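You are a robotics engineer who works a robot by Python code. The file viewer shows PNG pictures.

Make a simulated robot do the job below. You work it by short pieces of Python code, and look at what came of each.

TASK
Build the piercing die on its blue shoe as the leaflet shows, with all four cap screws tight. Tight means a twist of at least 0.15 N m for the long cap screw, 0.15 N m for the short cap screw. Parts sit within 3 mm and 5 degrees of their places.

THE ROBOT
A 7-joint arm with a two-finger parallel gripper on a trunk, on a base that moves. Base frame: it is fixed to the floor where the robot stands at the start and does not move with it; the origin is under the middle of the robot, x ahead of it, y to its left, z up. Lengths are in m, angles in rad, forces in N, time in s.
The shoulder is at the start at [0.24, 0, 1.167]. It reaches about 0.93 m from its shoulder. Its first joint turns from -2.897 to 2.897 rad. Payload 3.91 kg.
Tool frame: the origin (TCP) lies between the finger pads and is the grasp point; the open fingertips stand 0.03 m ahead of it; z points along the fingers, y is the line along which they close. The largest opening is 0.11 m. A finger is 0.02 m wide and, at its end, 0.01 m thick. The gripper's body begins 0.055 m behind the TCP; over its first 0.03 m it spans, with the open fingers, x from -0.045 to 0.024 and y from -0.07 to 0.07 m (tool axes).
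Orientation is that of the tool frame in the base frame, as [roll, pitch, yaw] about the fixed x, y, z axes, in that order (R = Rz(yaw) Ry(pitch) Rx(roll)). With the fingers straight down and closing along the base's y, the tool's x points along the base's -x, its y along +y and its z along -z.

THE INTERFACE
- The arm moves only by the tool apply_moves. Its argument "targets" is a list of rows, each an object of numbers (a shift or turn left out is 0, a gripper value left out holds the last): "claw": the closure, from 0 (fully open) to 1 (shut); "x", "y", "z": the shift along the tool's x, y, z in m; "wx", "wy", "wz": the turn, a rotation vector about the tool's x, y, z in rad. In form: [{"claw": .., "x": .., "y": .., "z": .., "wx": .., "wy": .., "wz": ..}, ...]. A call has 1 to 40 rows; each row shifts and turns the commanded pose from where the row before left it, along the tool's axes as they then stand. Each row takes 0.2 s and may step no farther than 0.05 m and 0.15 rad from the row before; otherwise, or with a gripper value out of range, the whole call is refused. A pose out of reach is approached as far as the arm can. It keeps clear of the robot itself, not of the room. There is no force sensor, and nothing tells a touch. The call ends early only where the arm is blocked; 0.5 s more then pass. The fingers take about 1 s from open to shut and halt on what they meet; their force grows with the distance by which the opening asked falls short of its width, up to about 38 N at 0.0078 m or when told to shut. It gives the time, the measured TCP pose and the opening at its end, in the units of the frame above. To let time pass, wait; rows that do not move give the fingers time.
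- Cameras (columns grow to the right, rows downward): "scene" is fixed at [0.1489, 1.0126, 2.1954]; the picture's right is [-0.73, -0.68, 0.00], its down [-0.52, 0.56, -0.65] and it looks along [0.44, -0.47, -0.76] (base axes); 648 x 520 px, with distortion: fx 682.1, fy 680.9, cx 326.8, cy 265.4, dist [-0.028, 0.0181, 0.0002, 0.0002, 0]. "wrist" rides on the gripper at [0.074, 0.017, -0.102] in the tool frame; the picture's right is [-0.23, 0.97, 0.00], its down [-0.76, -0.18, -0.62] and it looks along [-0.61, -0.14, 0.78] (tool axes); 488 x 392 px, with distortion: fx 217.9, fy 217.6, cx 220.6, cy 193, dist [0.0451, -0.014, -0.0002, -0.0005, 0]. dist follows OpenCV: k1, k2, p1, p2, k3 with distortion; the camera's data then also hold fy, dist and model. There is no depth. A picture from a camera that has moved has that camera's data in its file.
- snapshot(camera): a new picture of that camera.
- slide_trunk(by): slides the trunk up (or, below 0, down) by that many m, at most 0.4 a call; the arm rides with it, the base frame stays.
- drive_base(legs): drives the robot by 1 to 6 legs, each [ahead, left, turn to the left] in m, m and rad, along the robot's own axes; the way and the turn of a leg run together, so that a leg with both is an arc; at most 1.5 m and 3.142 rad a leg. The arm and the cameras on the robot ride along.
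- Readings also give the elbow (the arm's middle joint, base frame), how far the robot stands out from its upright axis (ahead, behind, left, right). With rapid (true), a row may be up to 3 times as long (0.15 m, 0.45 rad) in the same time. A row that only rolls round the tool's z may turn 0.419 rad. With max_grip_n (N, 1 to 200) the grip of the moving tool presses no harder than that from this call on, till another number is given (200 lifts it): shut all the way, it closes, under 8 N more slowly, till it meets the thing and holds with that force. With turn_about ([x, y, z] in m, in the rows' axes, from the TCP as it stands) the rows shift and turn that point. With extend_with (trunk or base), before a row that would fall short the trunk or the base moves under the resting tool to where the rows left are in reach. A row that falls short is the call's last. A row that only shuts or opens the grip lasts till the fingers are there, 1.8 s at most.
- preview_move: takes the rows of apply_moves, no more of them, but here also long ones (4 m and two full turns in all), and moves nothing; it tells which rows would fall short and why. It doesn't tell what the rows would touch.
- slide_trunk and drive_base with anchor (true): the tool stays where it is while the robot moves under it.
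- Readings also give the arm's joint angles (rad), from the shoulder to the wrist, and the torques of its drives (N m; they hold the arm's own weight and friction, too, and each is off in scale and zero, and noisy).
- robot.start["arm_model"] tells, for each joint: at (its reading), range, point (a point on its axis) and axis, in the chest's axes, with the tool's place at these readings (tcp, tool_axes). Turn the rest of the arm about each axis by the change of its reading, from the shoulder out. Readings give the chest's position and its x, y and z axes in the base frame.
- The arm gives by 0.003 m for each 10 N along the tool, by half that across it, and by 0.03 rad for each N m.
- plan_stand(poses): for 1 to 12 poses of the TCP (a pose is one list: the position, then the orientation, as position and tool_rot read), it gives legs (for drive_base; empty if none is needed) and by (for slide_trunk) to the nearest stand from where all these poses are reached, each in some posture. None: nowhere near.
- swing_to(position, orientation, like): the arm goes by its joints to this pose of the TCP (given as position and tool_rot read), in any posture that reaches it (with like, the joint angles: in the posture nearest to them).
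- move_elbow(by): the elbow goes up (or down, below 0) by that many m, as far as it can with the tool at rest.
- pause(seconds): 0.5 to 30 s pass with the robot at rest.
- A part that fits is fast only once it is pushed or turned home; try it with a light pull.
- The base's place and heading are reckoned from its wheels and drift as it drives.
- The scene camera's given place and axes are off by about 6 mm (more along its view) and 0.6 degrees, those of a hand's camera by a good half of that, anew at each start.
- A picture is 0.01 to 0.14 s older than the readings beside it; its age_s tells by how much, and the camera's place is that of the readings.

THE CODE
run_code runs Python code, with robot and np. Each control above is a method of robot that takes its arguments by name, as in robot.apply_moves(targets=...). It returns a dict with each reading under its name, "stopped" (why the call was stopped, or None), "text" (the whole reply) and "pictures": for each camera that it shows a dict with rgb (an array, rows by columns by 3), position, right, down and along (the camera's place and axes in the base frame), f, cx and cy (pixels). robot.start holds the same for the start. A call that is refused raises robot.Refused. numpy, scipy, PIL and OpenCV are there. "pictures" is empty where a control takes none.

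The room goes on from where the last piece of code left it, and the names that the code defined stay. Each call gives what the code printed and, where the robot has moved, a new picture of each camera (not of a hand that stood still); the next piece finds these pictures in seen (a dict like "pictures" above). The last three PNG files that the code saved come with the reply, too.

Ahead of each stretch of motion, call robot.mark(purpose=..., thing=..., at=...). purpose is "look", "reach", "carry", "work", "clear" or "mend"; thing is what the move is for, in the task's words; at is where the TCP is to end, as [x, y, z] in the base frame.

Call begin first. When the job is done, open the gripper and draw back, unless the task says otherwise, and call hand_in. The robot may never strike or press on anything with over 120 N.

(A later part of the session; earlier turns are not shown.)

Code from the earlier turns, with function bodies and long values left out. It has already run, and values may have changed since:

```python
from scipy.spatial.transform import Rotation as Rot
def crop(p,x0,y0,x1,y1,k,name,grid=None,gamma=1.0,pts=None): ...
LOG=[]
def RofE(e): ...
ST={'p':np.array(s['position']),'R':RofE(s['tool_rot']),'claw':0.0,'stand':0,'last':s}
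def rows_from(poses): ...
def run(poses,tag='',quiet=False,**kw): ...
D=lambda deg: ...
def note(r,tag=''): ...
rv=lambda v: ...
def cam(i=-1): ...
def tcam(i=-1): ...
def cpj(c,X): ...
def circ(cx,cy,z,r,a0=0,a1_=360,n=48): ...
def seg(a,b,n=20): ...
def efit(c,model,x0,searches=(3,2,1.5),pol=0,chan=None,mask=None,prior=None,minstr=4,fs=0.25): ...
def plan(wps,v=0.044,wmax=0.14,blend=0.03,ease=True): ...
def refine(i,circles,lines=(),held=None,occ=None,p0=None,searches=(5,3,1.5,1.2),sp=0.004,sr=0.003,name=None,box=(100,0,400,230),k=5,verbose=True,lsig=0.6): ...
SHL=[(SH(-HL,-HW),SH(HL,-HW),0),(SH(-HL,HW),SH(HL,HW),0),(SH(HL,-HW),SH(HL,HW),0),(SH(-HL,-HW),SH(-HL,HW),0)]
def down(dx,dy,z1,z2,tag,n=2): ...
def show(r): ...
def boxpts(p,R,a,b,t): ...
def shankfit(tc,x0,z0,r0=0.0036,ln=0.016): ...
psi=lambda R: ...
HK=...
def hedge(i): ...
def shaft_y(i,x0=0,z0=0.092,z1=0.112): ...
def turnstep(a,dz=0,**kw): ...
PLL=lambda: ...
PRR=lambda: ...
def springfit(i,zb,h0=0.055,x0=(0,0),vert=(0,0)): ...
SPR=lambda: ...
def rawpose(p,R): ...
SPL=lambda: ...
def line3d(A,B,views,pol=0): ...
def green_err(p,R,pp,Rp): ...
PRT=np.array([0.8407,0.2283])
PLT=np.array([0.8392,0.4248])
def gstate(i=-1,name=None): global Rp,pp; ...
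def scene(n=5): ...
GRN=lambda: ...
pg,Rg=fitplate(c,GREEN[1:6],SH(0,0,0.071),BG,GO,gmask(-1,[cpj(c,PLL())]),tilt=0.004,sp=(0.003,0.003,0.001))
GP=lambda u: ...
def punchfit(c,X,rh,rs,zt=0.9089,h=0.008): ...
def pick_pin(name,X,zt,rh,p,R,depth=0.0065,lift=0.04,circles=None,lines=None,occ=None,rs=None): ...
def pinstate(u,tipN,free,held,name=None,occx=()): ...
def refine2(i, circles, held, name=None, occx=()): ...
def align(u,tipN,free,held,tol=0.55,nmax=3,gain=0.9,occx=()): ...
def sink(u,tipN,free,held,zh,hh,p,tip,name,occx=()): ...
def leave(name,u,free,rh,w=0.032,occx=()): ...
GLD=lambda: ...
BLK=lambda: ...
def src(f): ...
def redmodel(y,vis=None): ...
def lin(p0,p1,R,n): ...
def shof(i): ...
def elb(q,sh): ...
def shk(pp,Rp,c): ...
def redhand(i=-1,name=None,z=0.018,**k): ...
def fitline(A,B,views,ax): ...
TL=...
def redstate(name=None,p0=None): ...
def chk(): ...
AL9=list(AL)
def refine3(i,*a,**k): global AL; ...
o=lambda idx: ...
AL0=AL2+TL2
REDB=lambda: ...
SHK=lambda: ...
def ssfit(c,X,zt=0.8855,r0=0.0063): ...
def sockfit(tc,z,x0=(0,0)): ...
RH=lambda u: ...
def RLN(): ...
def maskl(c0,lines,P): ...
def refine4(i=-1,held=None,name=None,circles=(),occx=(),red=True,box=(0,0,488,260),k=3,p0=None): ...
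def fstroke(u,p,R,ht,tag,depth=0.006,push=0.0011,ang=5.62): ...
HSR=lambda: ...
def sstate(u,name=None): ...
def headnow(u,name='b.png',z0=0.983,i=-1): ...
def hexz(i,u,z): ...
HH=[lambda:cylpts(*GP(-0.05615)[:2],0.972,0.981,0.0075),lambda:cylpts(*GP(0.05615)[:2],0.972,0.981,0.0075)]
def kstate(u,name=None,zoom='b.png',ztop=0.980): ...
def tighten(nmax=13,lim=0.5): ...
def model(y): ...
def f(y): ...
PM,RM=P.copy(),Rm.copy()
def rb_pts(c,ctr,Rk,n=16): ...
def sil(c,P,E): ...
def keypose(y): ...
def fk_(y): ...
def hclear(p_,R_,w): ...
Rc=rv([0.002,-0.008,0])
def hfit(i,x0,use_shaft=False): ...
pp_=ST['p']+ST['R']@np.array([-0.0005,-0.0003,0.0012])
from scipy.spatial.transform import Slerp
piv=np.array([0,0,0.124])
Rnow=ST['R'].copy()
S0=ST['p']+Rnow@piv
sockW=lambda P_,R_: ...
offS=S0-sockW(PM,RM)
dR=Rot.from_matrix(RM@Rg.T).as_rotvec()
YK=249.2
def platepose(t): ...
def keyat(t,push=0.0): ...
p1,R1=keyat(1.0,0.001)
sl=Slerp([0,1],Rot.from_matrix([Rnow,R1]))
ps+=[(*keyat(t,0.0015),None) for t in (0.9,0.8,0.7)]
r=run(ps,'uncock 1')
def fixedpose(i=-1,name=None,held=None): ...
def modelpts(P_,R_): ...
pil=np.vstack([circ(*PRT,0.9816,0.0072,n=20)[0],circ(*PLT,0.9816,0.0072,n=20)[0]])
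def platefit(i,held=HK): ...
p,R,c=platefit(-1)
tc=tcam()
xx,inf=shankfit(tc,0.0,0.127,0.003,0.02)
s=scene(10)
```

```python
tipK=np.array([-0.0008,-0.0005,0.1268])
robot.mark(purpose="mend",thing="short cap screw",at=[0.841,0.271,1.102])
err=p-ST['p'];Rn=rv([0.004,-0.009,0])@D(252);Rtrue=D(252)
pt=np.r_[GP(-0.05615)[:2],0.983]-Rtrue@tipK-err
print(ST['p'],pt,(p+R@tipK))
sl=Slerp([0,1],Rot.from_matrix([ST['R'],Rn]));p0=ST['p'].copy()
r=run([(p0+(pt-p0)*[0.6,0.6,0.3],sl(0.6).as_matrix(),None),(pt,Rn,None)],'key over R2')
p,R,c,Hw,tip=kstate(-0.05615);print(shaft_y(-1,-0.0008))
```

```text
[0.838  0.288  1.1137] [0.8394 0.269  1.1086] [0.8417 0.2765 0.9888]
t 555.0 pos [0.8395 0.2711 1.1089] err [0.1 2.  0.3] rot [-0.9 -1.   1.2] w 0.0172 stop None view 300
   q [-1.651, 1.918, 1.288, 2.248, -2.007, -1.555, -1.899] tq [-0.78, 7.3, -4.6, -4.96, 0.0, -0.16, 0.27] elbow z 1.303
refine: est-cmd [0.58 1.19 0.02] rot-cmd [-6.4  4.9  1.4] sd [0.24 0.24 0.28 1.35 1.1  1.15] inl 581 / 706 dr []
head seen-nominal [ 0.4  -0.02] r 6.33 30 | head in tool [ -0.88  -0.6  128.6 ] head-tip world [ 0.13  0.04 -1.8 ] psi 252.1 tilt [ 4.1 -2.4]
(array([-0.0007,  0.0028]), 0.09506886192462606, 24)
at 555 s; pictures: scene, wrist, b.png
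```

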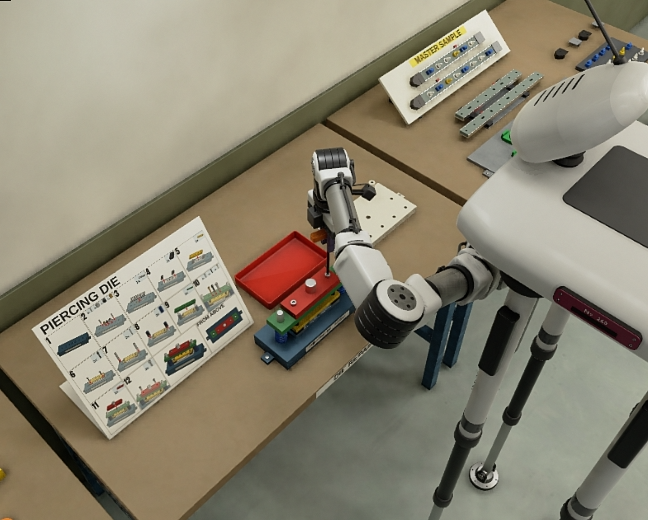

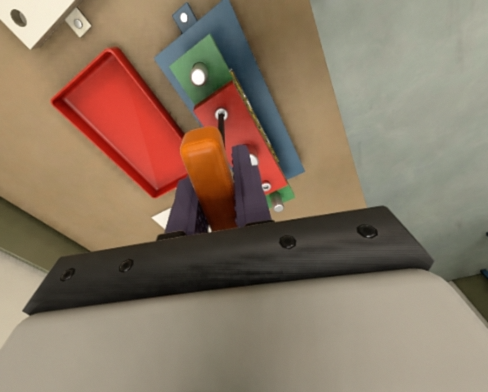

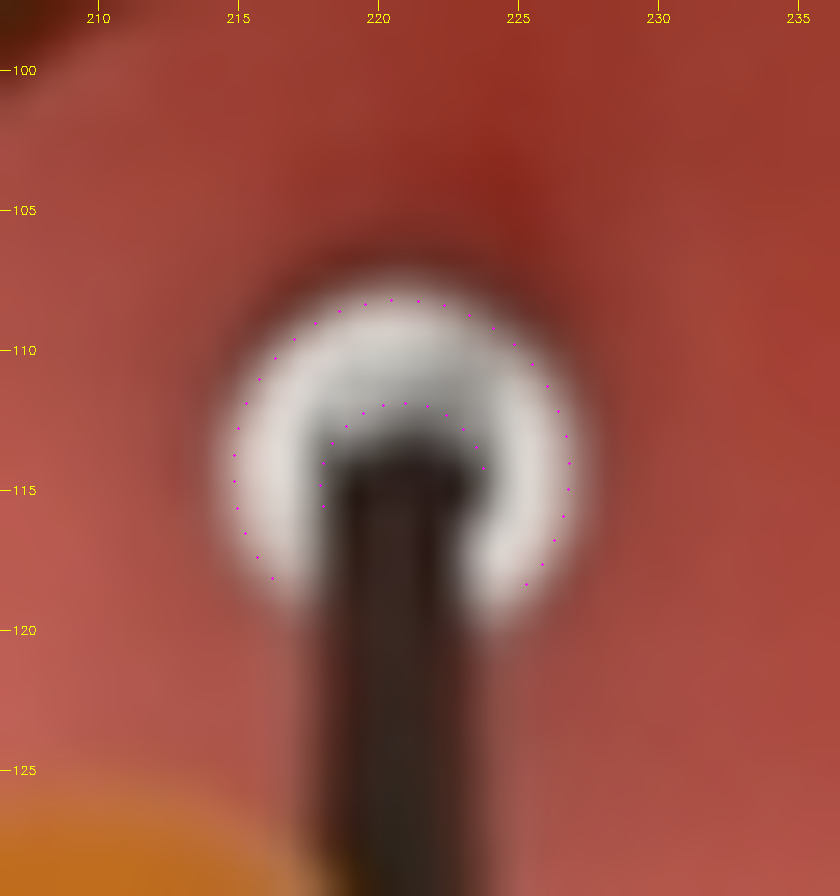

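```python
tipK=np.array([-0.0012,-0.0006,0.1268]);e0=(p-ST['p'])[2]
r=down(-0.1,-0.3,1,6.2,'key in R2',n=2)
p,R,c,Hw,tip=kstate(-0.05615);print('rise',((p-ST['p'])[2]-e0)*1e3)
```

```text
t 555.8 pos [0.8393 0.2707 1.1055] err [0.  1.9 3.1] rot [-3.4 -5.5  1.2] w 0.0172 stop None view 301
   q [-1.648, 1.915, 1.295, 2.25, -2.0, -1.548, -1.902] tq [0.49, 6.49, -3.05, -3.36, 0.34, -0.03, 0.16] elbow z 1.2982
refine: est-cmd [1.17 0.75 3.41] rot-cmd [-7.4  2.9  1.1] sd [0.24 0.24 0.28 1.33 1.11 1.16] inl 571 / 708 dr []
head seen-nominal [ 0.54 -0.01] r 6.41 29 | head in tool [ -1.53   0.24 125.79] head-tip world [-0.7   0.58  1.01] psi 252.1 tilt [ 6.1 -3.4]
rise 3.3932964208911454
at 556 s; pictures: scene, wrist, b.png
```

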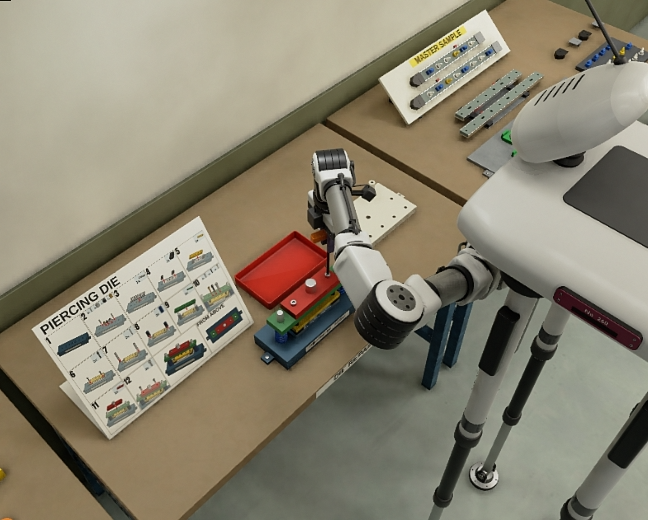

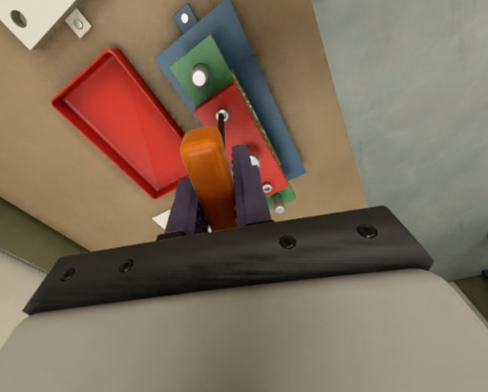

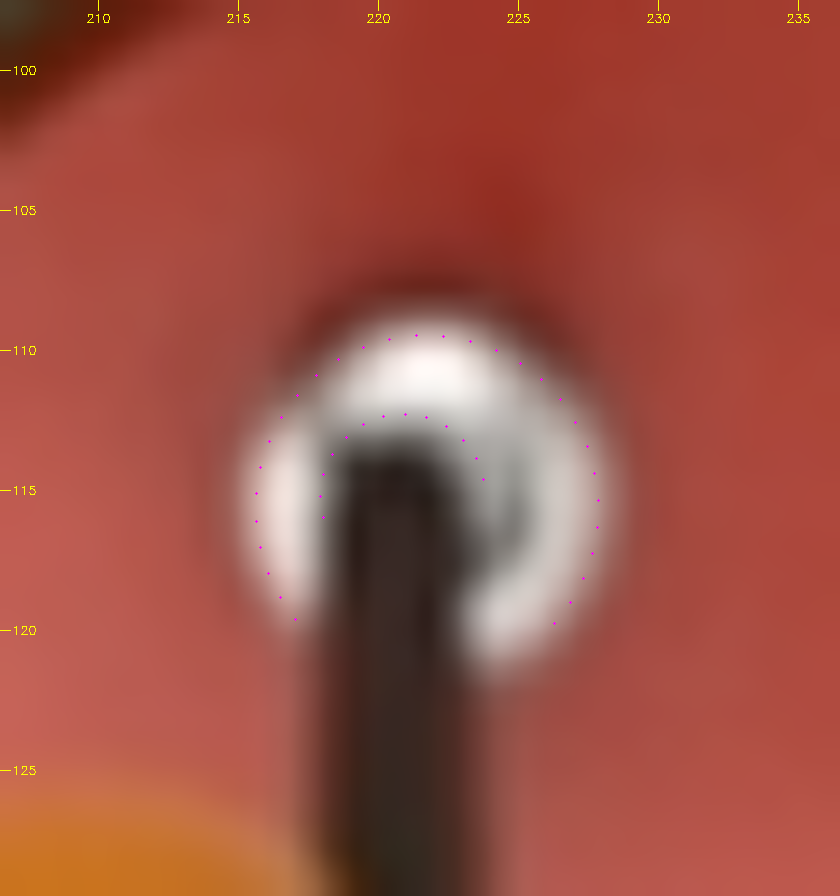

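```python
r=run([(ST['p']+[-0.0011,0.0007,0.0008],ST['R']@rv([0,0,0.04]),None),(ST['p']+[-0.0011,0.0007,0.0],ST['R']@rv([0,0,0.1]),None)],'key in R2b')
p,R,c,Hw,tip=kstate(-0.05615);print('rise',((p-ST['p'])[2]-e0)*1e3)
```

```text
t 556.5 pos [0.8396 0.2714 1.1032] err [1.4 1.9 0.8] rot [-1.4 -2.6  3.2] w 0.0172 stop None view 302
   q [-1.646, 1.894, 1.293, 2.255, -1.986, -1.566, -1.813] tq [-0.89, 6.99, -4.7, -3.46, -0.25, -0.37, 0.25] elbow z 1.2943
refine: est-cmd [1.26 1.11 1.07] rot-cmd [-6.8  5.4 18.7] sd [0.24 0.24 0.27 1.32 1.11 1.17] inl 595 / 703 dr []
head seen-nominal [ 0.2  -0.02] r 6.36 30 | head in tool [ -0.8   -1.01 123.45] head-tip world [ 0.21 -0.52  3.35] psi 247.3 tilt [ 3.6 -2.6]
rise 1.0482718708682004
at 557 s; pictures: scene, wrist, b.png
```

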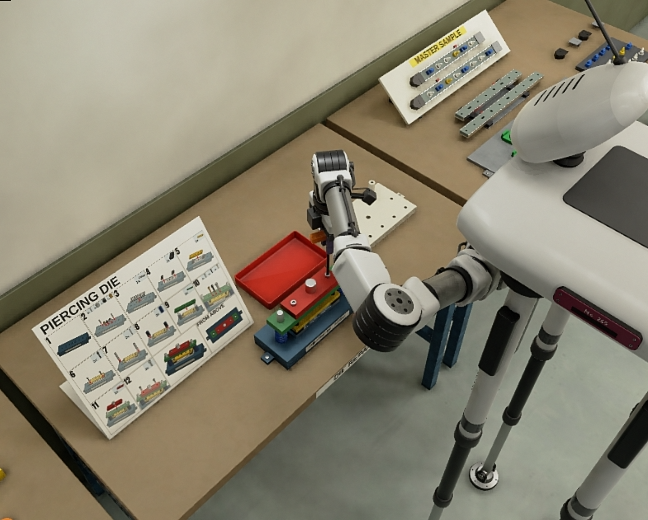

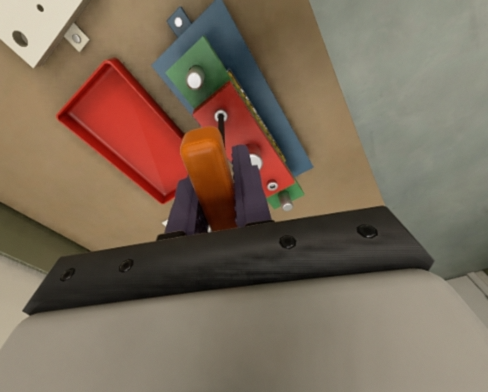

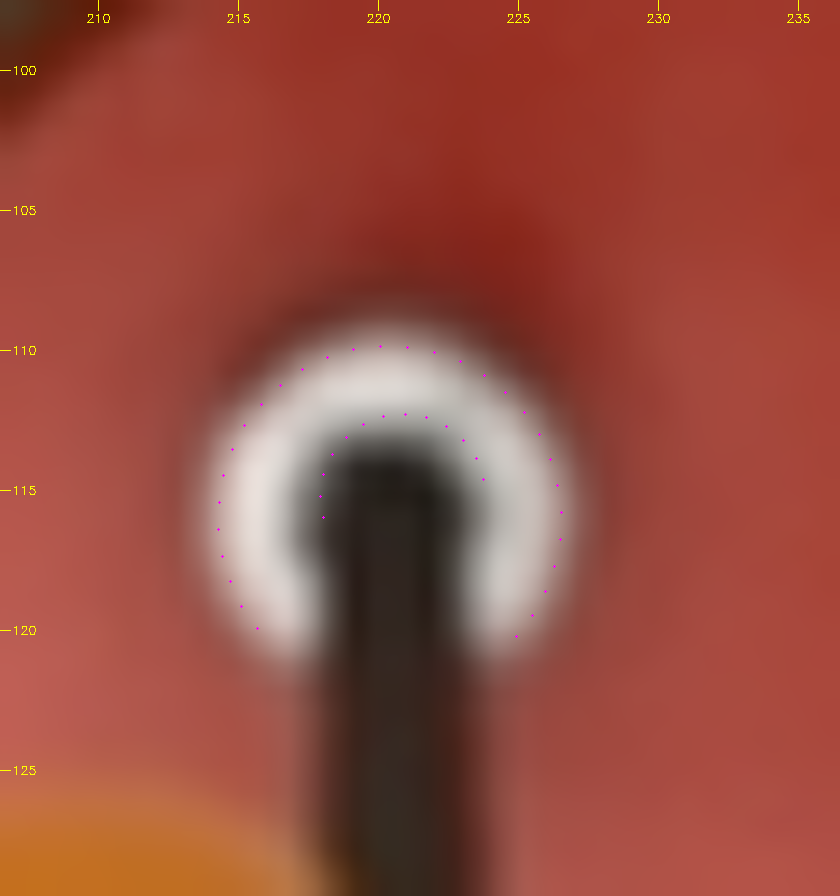

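```python
robot.mark(purpose="work",thing="short cap screw",at=[0.841,0.271,1.101])
def tighten(nmax=24,lim=0.52,dz=-0.0016,step=0.14):
    r,lag=turnstep(0.12,dz,max_grip_n=20)
    for k in range(nmax):
        if r['joint torques'][6]>=lim or r['joint angles'][6]>2.6 or r['stopped']: break
        r,lag=turnstep(step if r['joint torques'][6]<0.36 else 0.06)
    return r
r=tighten();note(r,'key turn R2');show(r)
p,R,c,Hw,tip=kstate(-0.05615,ztop=0.9797)
```

```text
j7 -1.709 tq 0.49 w 0.0175 lag 13.2 mrad dz 2.3 None
j7 -1.655 tq 0.57 w 0.0175 lag 12.2 mrad dz 2.3 None
t 558.2 pos [0.8396 0.2712 1.1031] err [1.4 1.7 2.3] rot [-3.8  5.7 12.2] w 0.0175 stop None view 303
   q [-1.632, 1.861, 1.283, 2.25, -1.974, -1.6, -1.655] tq [-0.02, 8.12, -3.93, -2.81, -0.08, -0.37, 0.57] elbow z 1.2849
refine: est-cmd [0.53 1.15 2.54] rot-cmd [-10.1   6.1  23.5] sd [0.25 0.25 0.28 1.37 1.22 1.16] inl 519 / 627 dr []
head seen-nominal [0.16 0.08] r 6.31 30 | head in tool [ -1.78  -1.25 123.62] head-tip world [0.85 0.16 3.18] psi 237.3 tilt [ 2.9 -6. ]
at 558 s; pictures: scene, wrist, b.png
```

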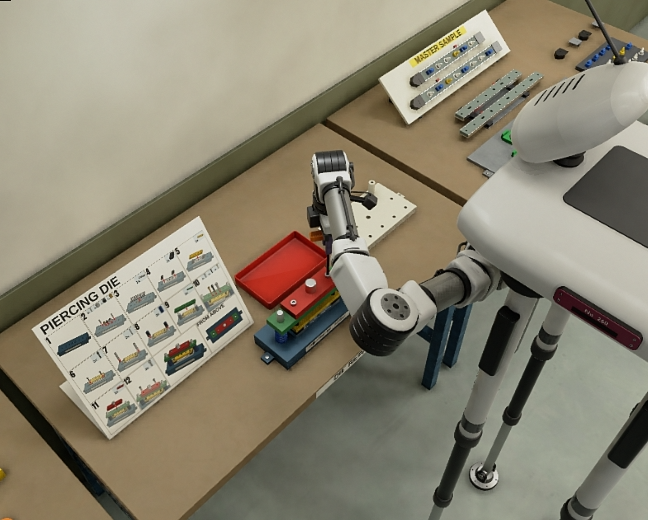

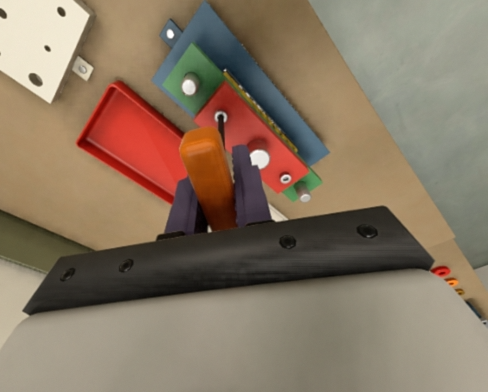

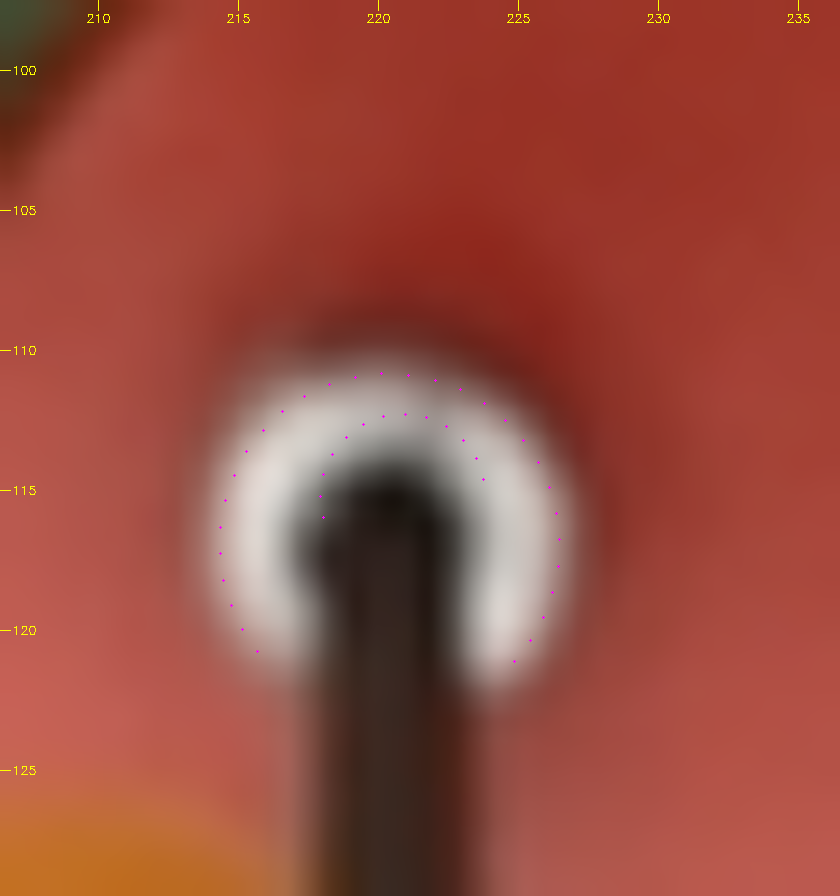

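```python
r,lag=turnstep(-0.07,0.0008)
r,lag=turnstep(-0.06,0.0006)
if abs(r['joint torques'][6]-0.22)<0.1:
    r=run([(ST['p']+[0,0,0.002],ST['R'],None),(ST['p']+[0,0,0.004],ST['R'],None)],'key out R2')
    p,R,c=fixedpose(-1,None,HK);print('shoe-only z',p[2])
    p,R,c,Hw,tip=kstate(-0.05615,ztop=0.9797)
    print(shaft_y(-1,-0.001),hedge(-1))
```

```text
j7 -1.709 tq 0.23 w 0.0175 lag 0.2 mrad dz 1.3 None
j7 -1.759 tq 0.18 w 0.0175 lag 1.2 mrad dz 1.2 None
t 560.5 pos [0.8395 0.2722 1.1089] err [1.3 2.7 2.7] rot [-4.7  5.3  1.2] w 0.0175 stop None view 304
   q [-1.642, 1.894, 1.278, 2.243, -2.002, -1.585, -1.758] tq [0.24, 7.76, -4.46, -4.5, 0.17, -0.1, 0.2] elbow z 1.2922
refine: est-cmd [-0.39  0.16  1.54] rot-cmd [-2.6  8.4 -1.3] sd [0.55 0.62 0.41 2.49 1.93 1.4 ] inl 304 / 306 dr []
shoe-only z 1.107719348239307
refine: est-cmd [0.02 1.55 2.07] rot-cmd [-7.6  9.7  0.7] sd [0.25 0.26 0.28 1.36 1.12 1.11] inl 584 / 695 dr []
head seen-nominal [0.05 0.04] r 6.32 29 | head in tool [ -1.38  -2.51 128.54] head-tip world [ 1.79 -0.7  -1.74] psi 243.4 tilt [-0.7 -3.6]
(array([-0.0009,  0.0028]), 0.0757273158593319, 24) [np.float64(-1.36), np.float64(0.85), np.float64(-1.3)]
at 560 s; pictures: scene, wrist, b.png
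```

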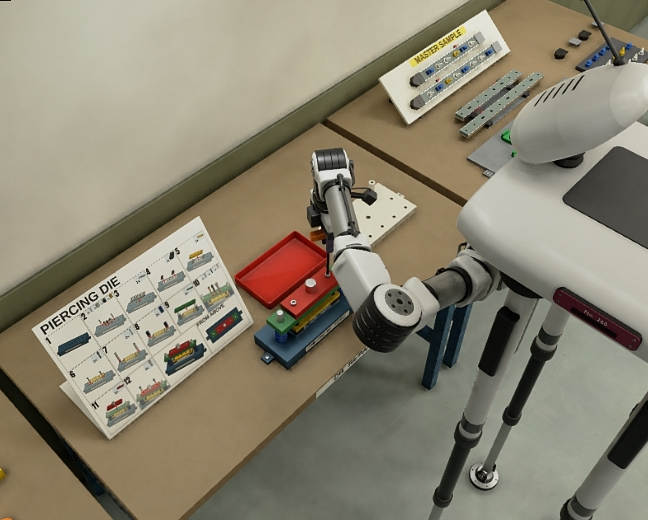

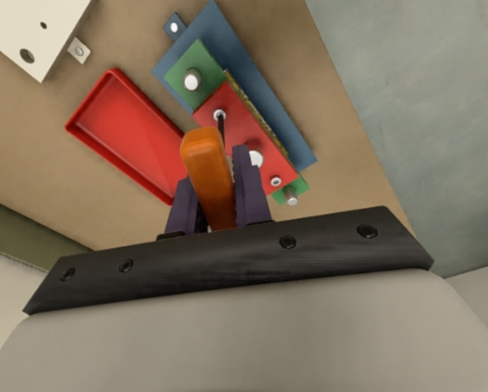

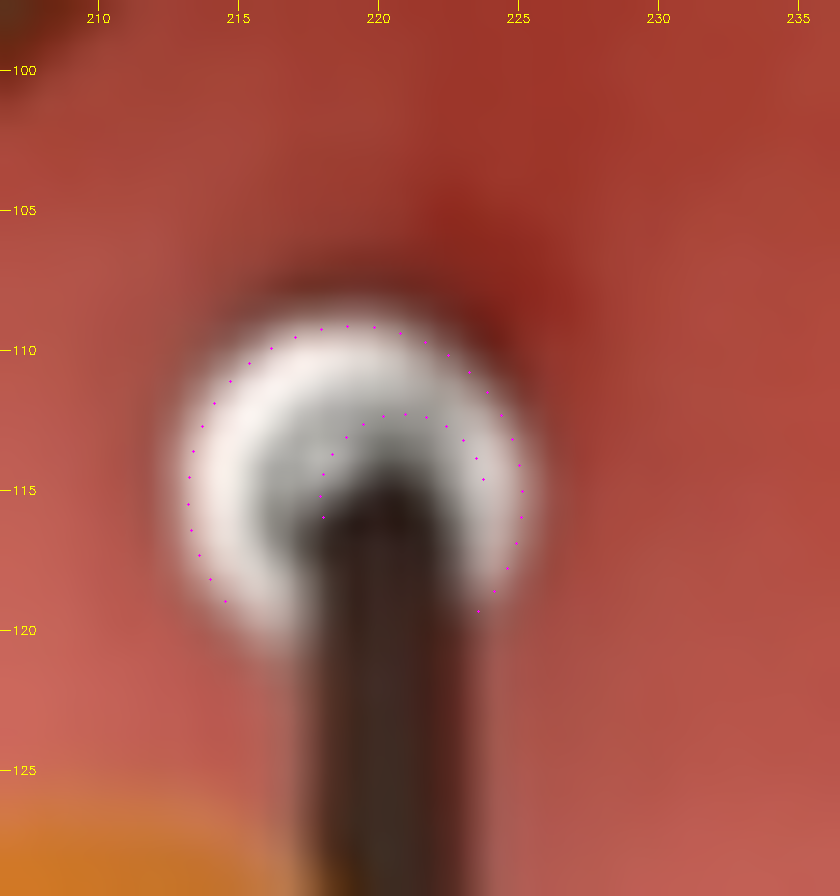

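```python
robot.mark(purpose="carry",thing="hex key",at=[0.839,0.383,1.102])
tipK=np.array([-0.0022,-0.0009,0.1268])
Rt=rv([0.005,-0.009,0]);p0=ST['p'].copy();Rtrue=D(195)
pt=np.r_[GP(0.05615)[:2],0.985]-Rtrue@tipK-np.array([0.001,0.0005,0.0005]);print(pt)
ps=plan([(p0+[0,0.003,0.012],None,None),(p0+[0,0.022,0.034],Rt@D(232),None),(pt+[0,-0.018,0.029],Rt@D(202),None),(pt+[0,0,0.011],Rt@D(195),None),(pt,Rt@D(195),None)],v=0.035,blend=0.01)
print(len(ps),[ ((x[0]+x[1]@tipK).round(3).tolist()) for x in ps])
r=run(ps,'key over L',max_grip_n=200)
p,R,c,Hw,tip=kstate(0.05615,'a.png');tc=tcam()
print(shaft_y(-1,-0.002));xx,inf=shankfit(tc,-0.002,0.1268,0.003,0.02);print('tip fit',xx,inf['rms'],inf['n']);print(hedge(-1))
```

```text
[0.8361 0.3827 1.1113]
8 [[0.841, 0.277, 0.994], [0.841, 0.29, 1.009], [0.841, 0.306, 1.013], [0.841, 0.325, 1.013], [0.84, 0.343, 1.013], [0.84, 0.361, 1.013], [0.84, 0.38, 0.998], [0.84, 0.383, 0.985]]
t 562.5 pos [0.8356 0.3835 1.111 ] err [-0.5  0.8 -0.3] rot [-3.4  5.3 -2.9] w 0.0173 stop None view 305
   q [-1.77, 1.81, 1.302, 2.059, -1.904, -1.684, -0.599] tq [-0.37, 8.68, -5.12, -2.87, 0.09, -0.13, 0.26] elbow z 1.2615
refine: est-cmd [-1.52  2.73 -1.1 ] rot-cmd [-5.3  2.1  3.6] sd [0.36 0.32 0.29 1.52 2.01 0.99] inl 501 / 590 dr []
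head seen-nominal [-0.36  0.31] r 6.24 28 | head in tool [ -2.93  -3.05 130.23] head-tip world [ 1.29 -1.89 -3.42] psi 195.2 tilt [ 6.9 -0.3]
(array([-0.0011,  0.0028]), 0.13395666746668777, 24)
tip fit [-0.0013  0.1264  0.003   0.0024] 0.17834670254121154 38
[np.float64(-1.53), np.float64(0.85), np.float64(-1.28)]
at 563 s; pictures: scene, wrist, a.png, b.png
```

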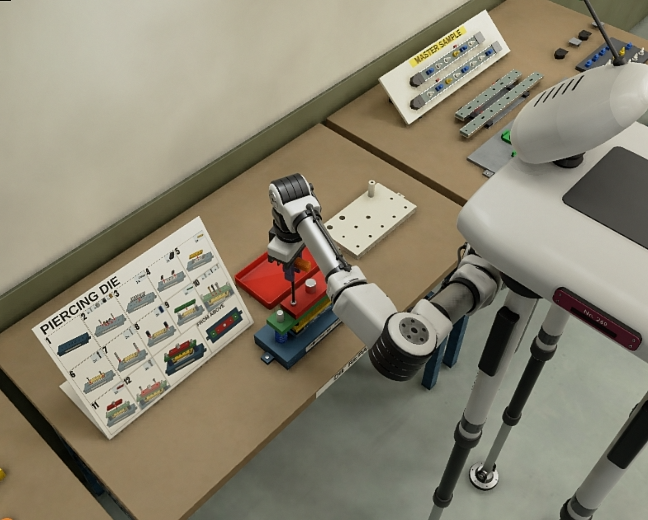

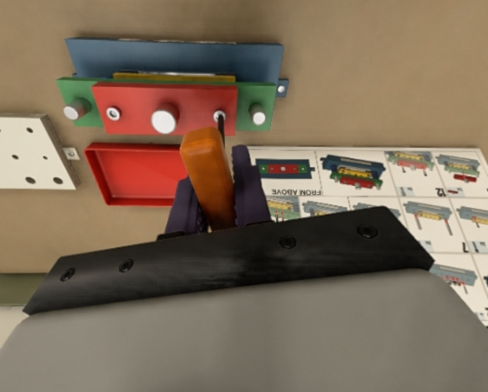

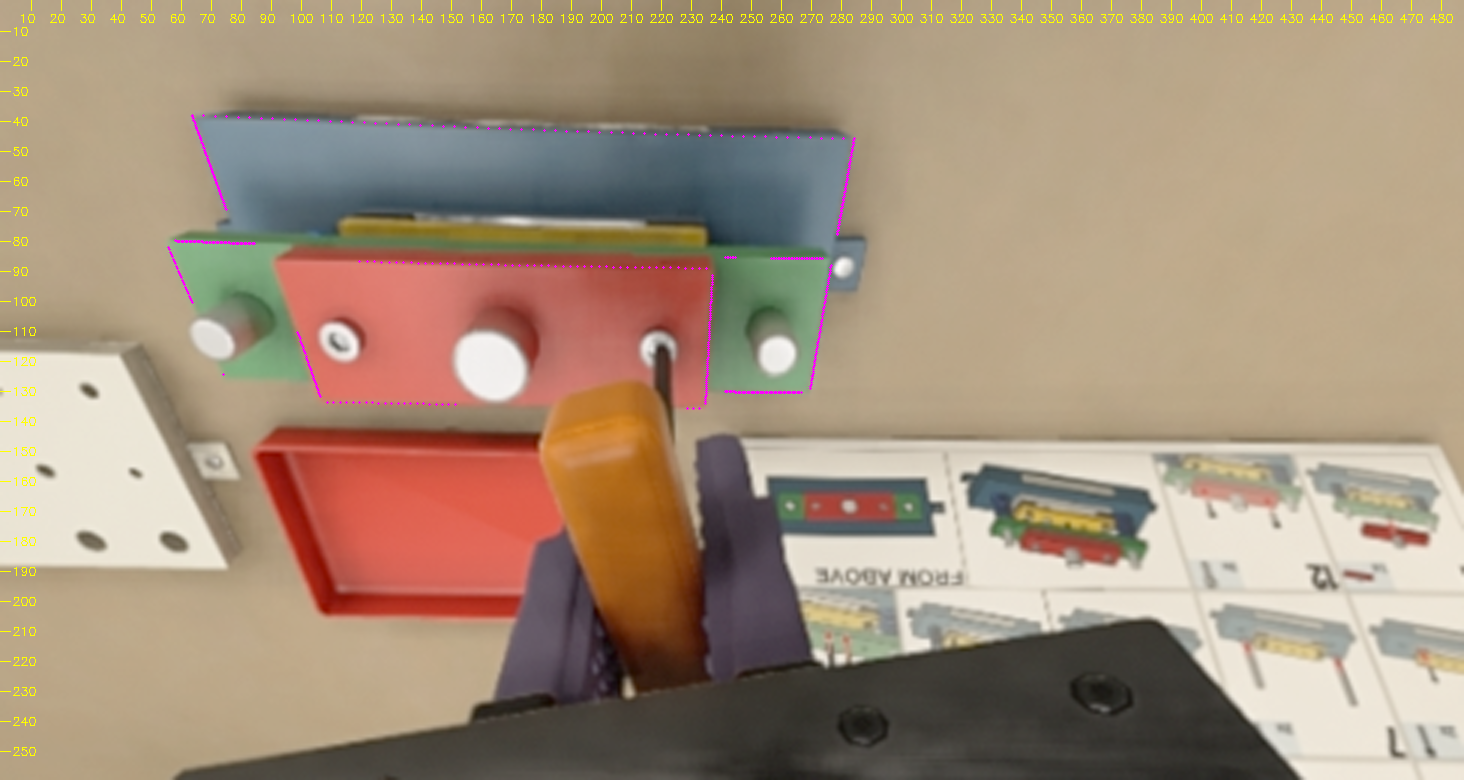

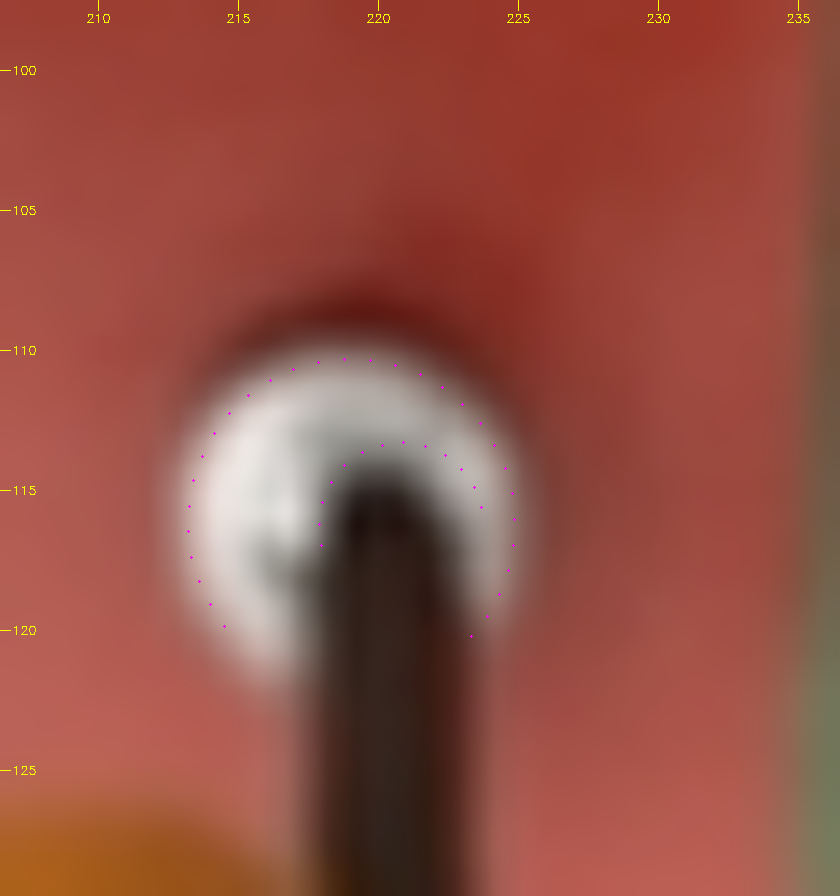

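```python
tipK=np.array([-0.0022,-0.0012,0.1268]);d=(Hw-(p+R@tipK))*1e3;print(d)
r=run([(ST['p']+np.array([d[0]*0.9,d[1]*0.9,-1.2])*1e-3,ST['R'],None)],'key near L')
p,R,c,Hw,tip=kstate(0.05615);print(shaft_y(-1,-0.002))
```

```text
[ 1.2095 -1.5992 -3.4191]
t 563.2 pos [0.838  0.3832 1.1095] err [ 0.8  1.9 -0.6] rot [-3.4  5.3 -1.9] w 0.0173 stop None view 306
   q [-1.763, 1.808, 1.307, 2.059, -1.901, -1.682, -0.604] tq [-0.3, 8.92, -5.44, -3.41, 0.11, -0.17, 0.21] elbow z 1.2603
refine: est-cmd [-1.28  2.78 -1.6 ] rot-cmd [-7.6  2.1  0.7] sd [0.36 0.32 0.28 1.52 2.02 0.99] inl 494 / 590 dr []
head seen-nominal [-0.32  0.23] r 6.32 30 | head in tool [ -2.12  -1.17 128.52] head-tip world [-0.08  0.   -1.72] psi 195.0 tilt [ 6.9 -2.6]
(array([-0.0011,  0.0028]), 0.09300320801878893, 24)
at 563 s; pictures: scene, wrist, b.png
```

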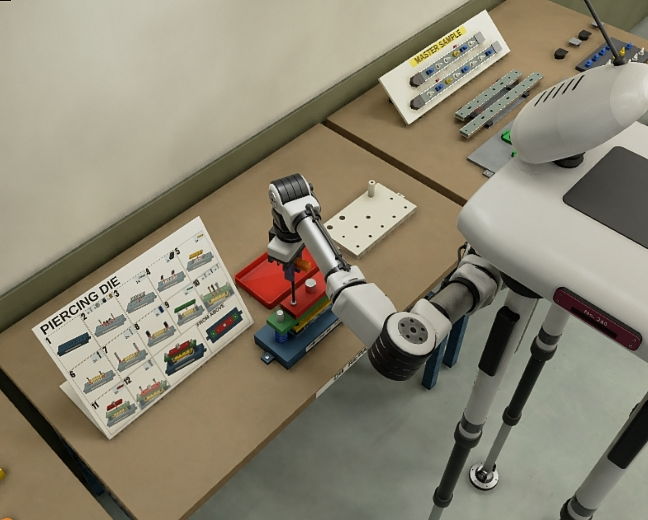

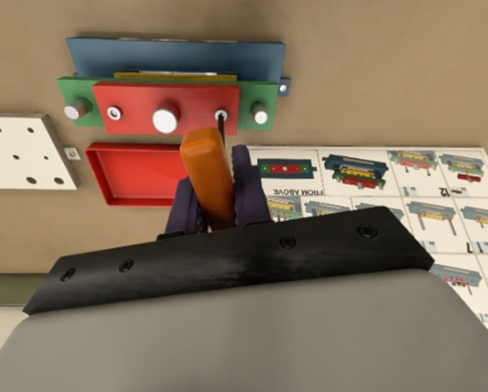

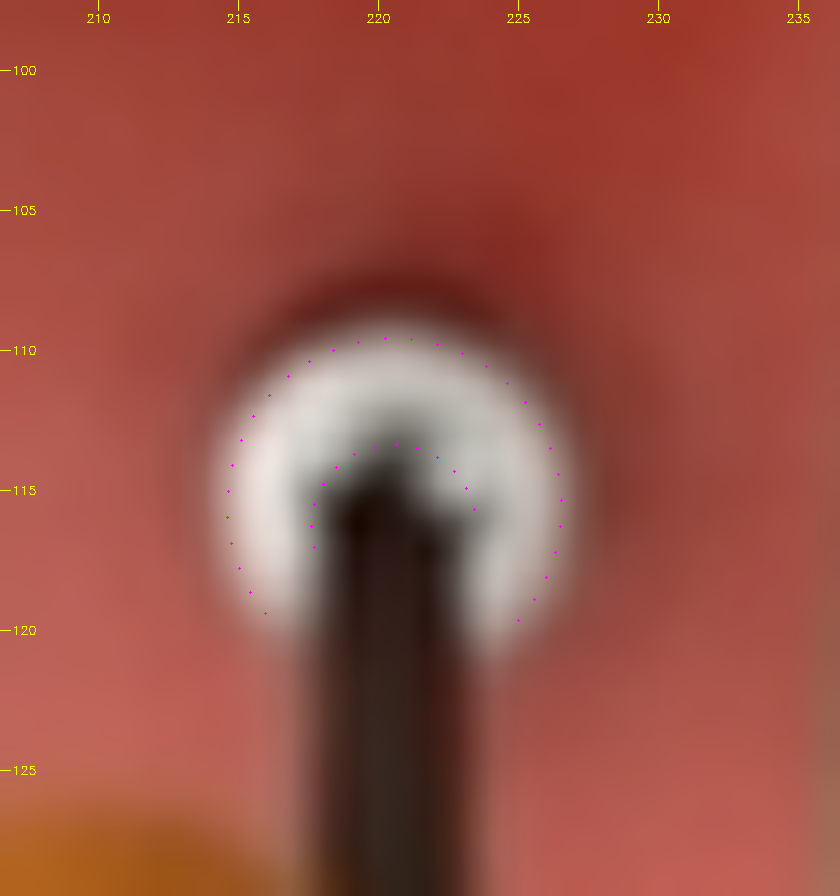

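```python
e0=(p-ST['p'])[2]
r=down(0.0,0.0,1.5,6.3,'key in L',n=2)
p,R,c,Hw,tip=kstate(0.05615);print('rise',((p-ST['p'])[2]-e0)*1e3)
```

```text
t 564.0 pos [0.8386 0.3841 1.1044] err [1.5 2.8 0.6] rot [-1.6  2.7 -1.9] w 0.0173 stop None view 307
   q [-1.765, 1.801, 1.314, 2.065, -1.89, -1.676, -0.606] tq [-1.02, 8.4, -5.26, -2.97, 0.15, -0.17, 0.2] elbow z 1.2582
refine: est-cmd [-1.61  2.77  0.77] rot-cmd [-6.8  0.1  1. ] sd [0.34 0.31 0.28 1.51 1.99 0.97] inl 499 / 589 dr []
head seen-nominal [-0.39  0.28] r 6.30 30 | head in tool [ -2.13  -1.23 124.6 ] head-tip world [-0.08 -0.04  2.2 ] psi 195.1 tilt [ 8.9 -1.8]
rise 2.373281555887896
at 564 s; pictures: scene, wrist, b.png
```

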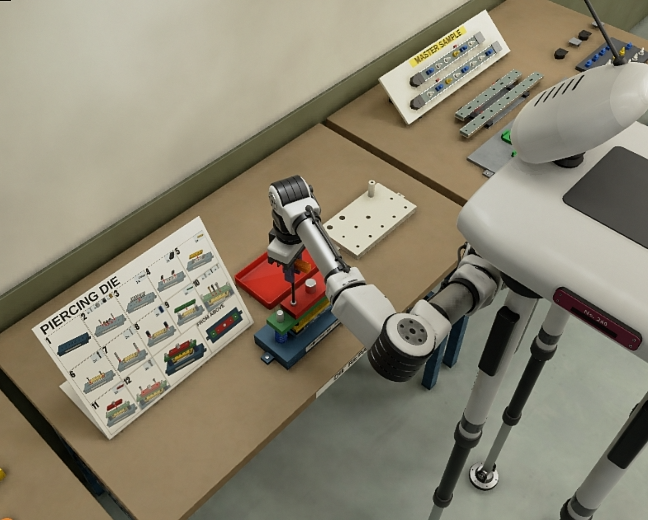

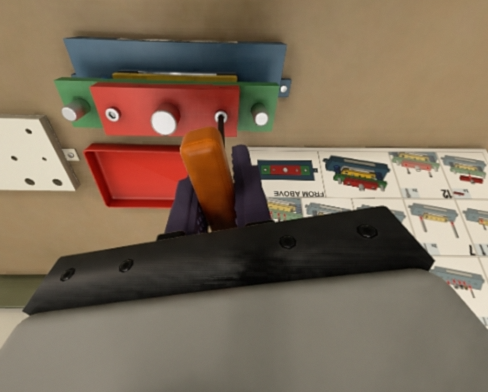

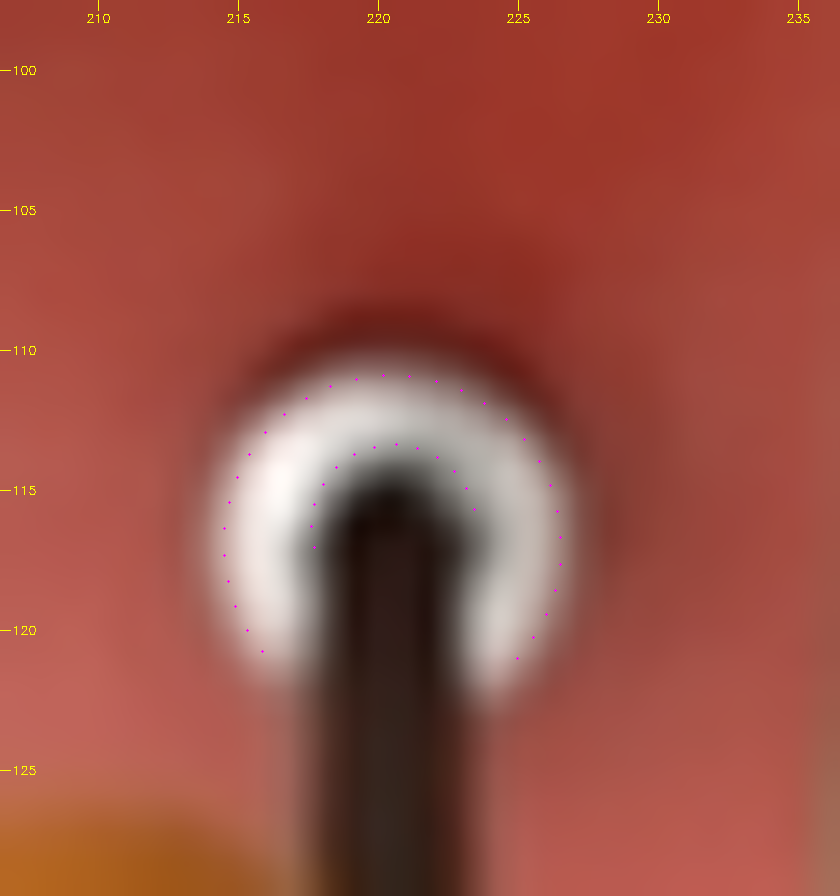

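```python
robot.mark(purpose="work",thing="short cap screw",at=[0.839,0.383,1.102])
def tstep(a,dz=0,n=1,**kw):
    ax=np.array([tipK[0],tipK[1],0]);p0,R0=ST['p'].copy(),ST['R'].copy();ps=[]
    for k in range(1,n+1):
        Rn=R0@rv([0,0,a*k/n]);ps.append((p0+R0@ax-Rn@ax+[0,0,dz*k/n],Rn,None))
    r=robot.apply_moves(targets=rows_from(ps),**kw);ST['p'],ST['R']=ps[-1][0],ps[-1][1];ST['last']=r
    Z,d=ST['W'];pm=Z@np.array(r['position'])+d;Rm=Z@RofE(r['tool_rot']);lag=Rot.from_matrix(Rm@ST['R'].T).as_rotvec()[2]
    print('j7 %.3f tq %.2f w %.4f lag %.1f mrad dz %.1f'%(r['joint angles'][6],r['joint torques'][6],r['gripper_width'],lag*1e3,(pm-ST['p'])[2]*1e3),r['joint torques'][:6],r['stopped'])
    return r,lag
r,lag=tstep(0.03,-0.0026,max_grip_n=20)
for k in range(14):
    if r['joint torques'][6]>=0.52 or r['joint angles'][6]>2.6 or r['stopped']: break
    r,lag=tstep(0.14 if r['joint torques'][6]<0.36 else 0.06)
note(r,'key turn L');show(r)
p,R,c,Hw,tip=kstate(0.05615,ztop=0.9797)
```

```text
j7 -0.583 tq 0.29 w 0.0173 lag 4.1 mrad dz 2.8 [0.34, 8.26, -4.19, -2.61, 0.03, -0.27] None
j7 -0.450 tq 0.19 w 0.0173 lag 5.1 mrad dz 3.0 [-1.29, 7.52, -4.28, -2.84, -0.02, -0.27] None
j7 -0.309 tq 0.21 w 0.0173 lag 1.9 mrad dz 3.1 [-0.75, 8.66, -4.45, -2.48, 0.31, -0.04] None
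j7 -0.176 tq 0.23 w 0.0173 lag 1.9 mrad dz 3.5 [-1.01, 7.97, -4.15, -1.94, 0.12, -0.14] None
j7 -0.040 tq 0.23 w 0.0173 lag 3.9 mrad dz 3.4 [-0.05, 8.01, -4.4, -3.08, 0.64, -0.05] None
j7 0.112 tq 0.24 w 0.0173 lag 1.8 mrad dz 2.3 [-0.11, 8.94, -4.53, -2.99, 0.46, -0.05] None
j7 0.244 tq 0.13 w 0.0173 lag 2.8 mrad dz 0.5 [-0.16, 8.88, -5.44, -2.76, 0.21, -0.22] None
j7 0.391 tq 0.17 w 0.0173 lag 0.9 mrad dz 0.9 [-0.84, 9.18, -5.83, -3.23, 0.77, 0.0] None
j7 0.511 tq 0.53 w 0.0177 lag 13.9 mrad dz -0.0 [0.28, 8.96, -5.46, -2.43, 0.82, -0.2] None
t 570.0 pos [0.8392 0.3845 1.1012] err [ 0.1  1.4 -0. ] rot [-2.4  2.6 13.9] w 0.0177 stop None view 308
   q [-1.74, 1.728, 1.285, 2.059, -1.843, -1.738, 0.511] tq [0.28, 8.96, -5.46, -2.43, 0.82, -0.2, 0.53] elbow z 1.2366
refine: est-cmd [-0.24  2.24  0.5 ] rot-cmd [-6.   0.9 27.5] sd [0.24 0.22 0.31 1.23 1.15 0.84] inl 644 / 768 dr []
head seen-nominal [0.12 0.19] r 6.27 30 | head in tool [ -1.44  -1.68 122.03] head-tip world [-0.9   0.27  4.76] psi 130.7 tilt [ 8.1 -0.8]
at 570 s; pictures: scene, wrist, b.png
```

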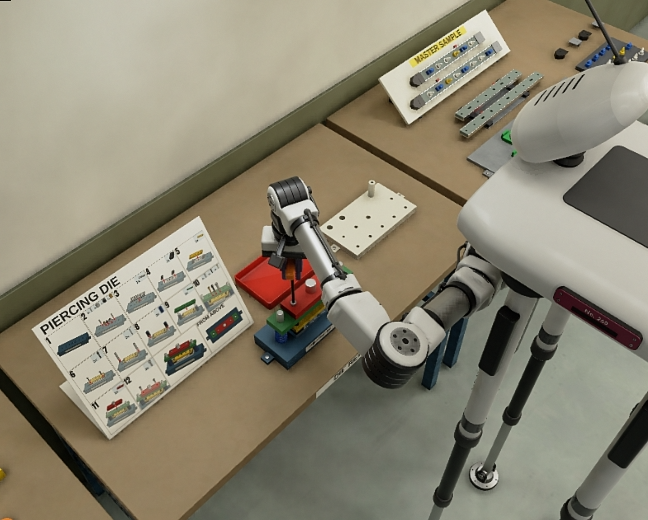

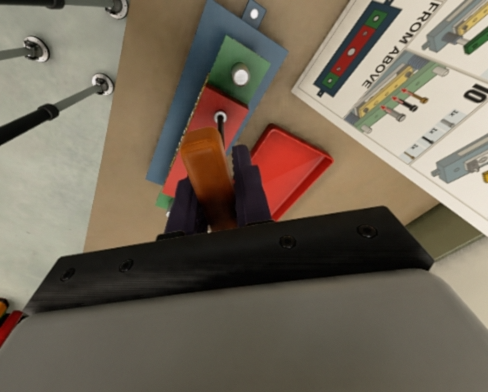

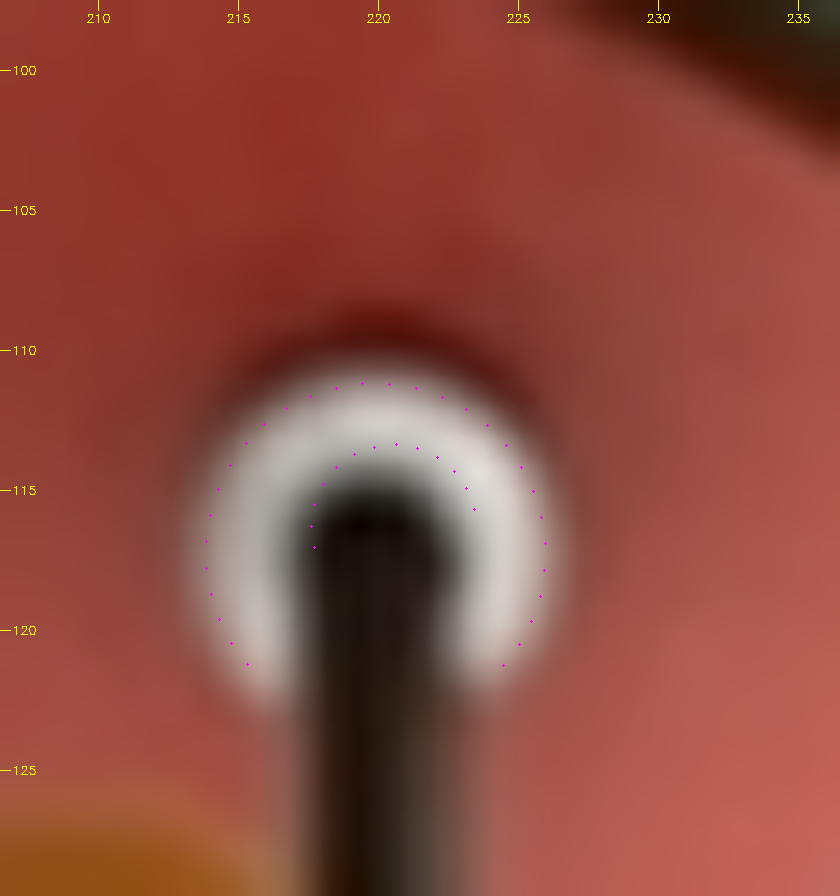

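```python
r,lag=tstep(-0.07,0.0)
r,lag=tstep(-0.055,0.001)
if abs(r['joint torques'][6]-0.21)<0.1:
    r=run([(ST['p']+[0,0,0.0025],ST['R'],None),(ST['p']+[0,0,0.005],ST['R'],None)],'key out L')
    p,R,c=fixedpose(-1,None,HK);print('shoe-only z',p[2])
    p,R,c,Hw,tip=kstate(0.05615,'a.png',ztop=0.9797)
    print(shaft_y(-1,-0.002),hedge(-1))
```

```text
j7 0.456 tq 0.20 w 0.0177 lag 0.9 mrad dz -0.0 [-0.57, 9.0, -5.19, -2.77, 0.29, -0.07] None
j7 0.408 tq 0.25 w 0.0177 lag -2.1 mrad dz 1.6 [-0.43, 8.74, -5.43, -3.35, 0.18, -0.14] None
t 571.8 pos [0.8405 0.3845 1.1071] err [ 1.7  1.5 -0.1] rot [-3.8  5.1 -2.1] w 0.0177 stop None view 309
   q [-1.744, 1.756, 1.281, 2.051, -1.868, -1.733, 0.41] tq [0.25, 8.94, -5.27, -3.18, 0.08, -0.25, 0.27] elbow z 1.2439
refine: est-cmd [0.88 2.25 1.05] rot-cmd [-2.9  4.7 -7.8] sd [0.68 0.68 0.7  2.85 2.61 1.4 ] inl 185 / 266 dr []
shoe-only z 1.1082736483081383
refine: est-cmd [0.4  2.74 0.2 ] rot-cmd [-4.8  4.2 -2.9] sd [0.3  0.23 0.33 1.26 1.48 1.06] inl 526 / 643 dr []
head seen-nominal [0.36 0.21] r 6.27 30 | head in tool [ -1.83  -1.99 127.73] head-tip world [-0.81 -0.31 -0.93] psi 136.1 tilt [4.8 0.1]
(array([-0.0011,  0.0028]), 0.05281765397297185, 23) [np.float64(-1.87), np.float64(-0.53), np.float64(-1.38)]
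at 572 s; pictures: scene, wrist, a.png, b.png
```

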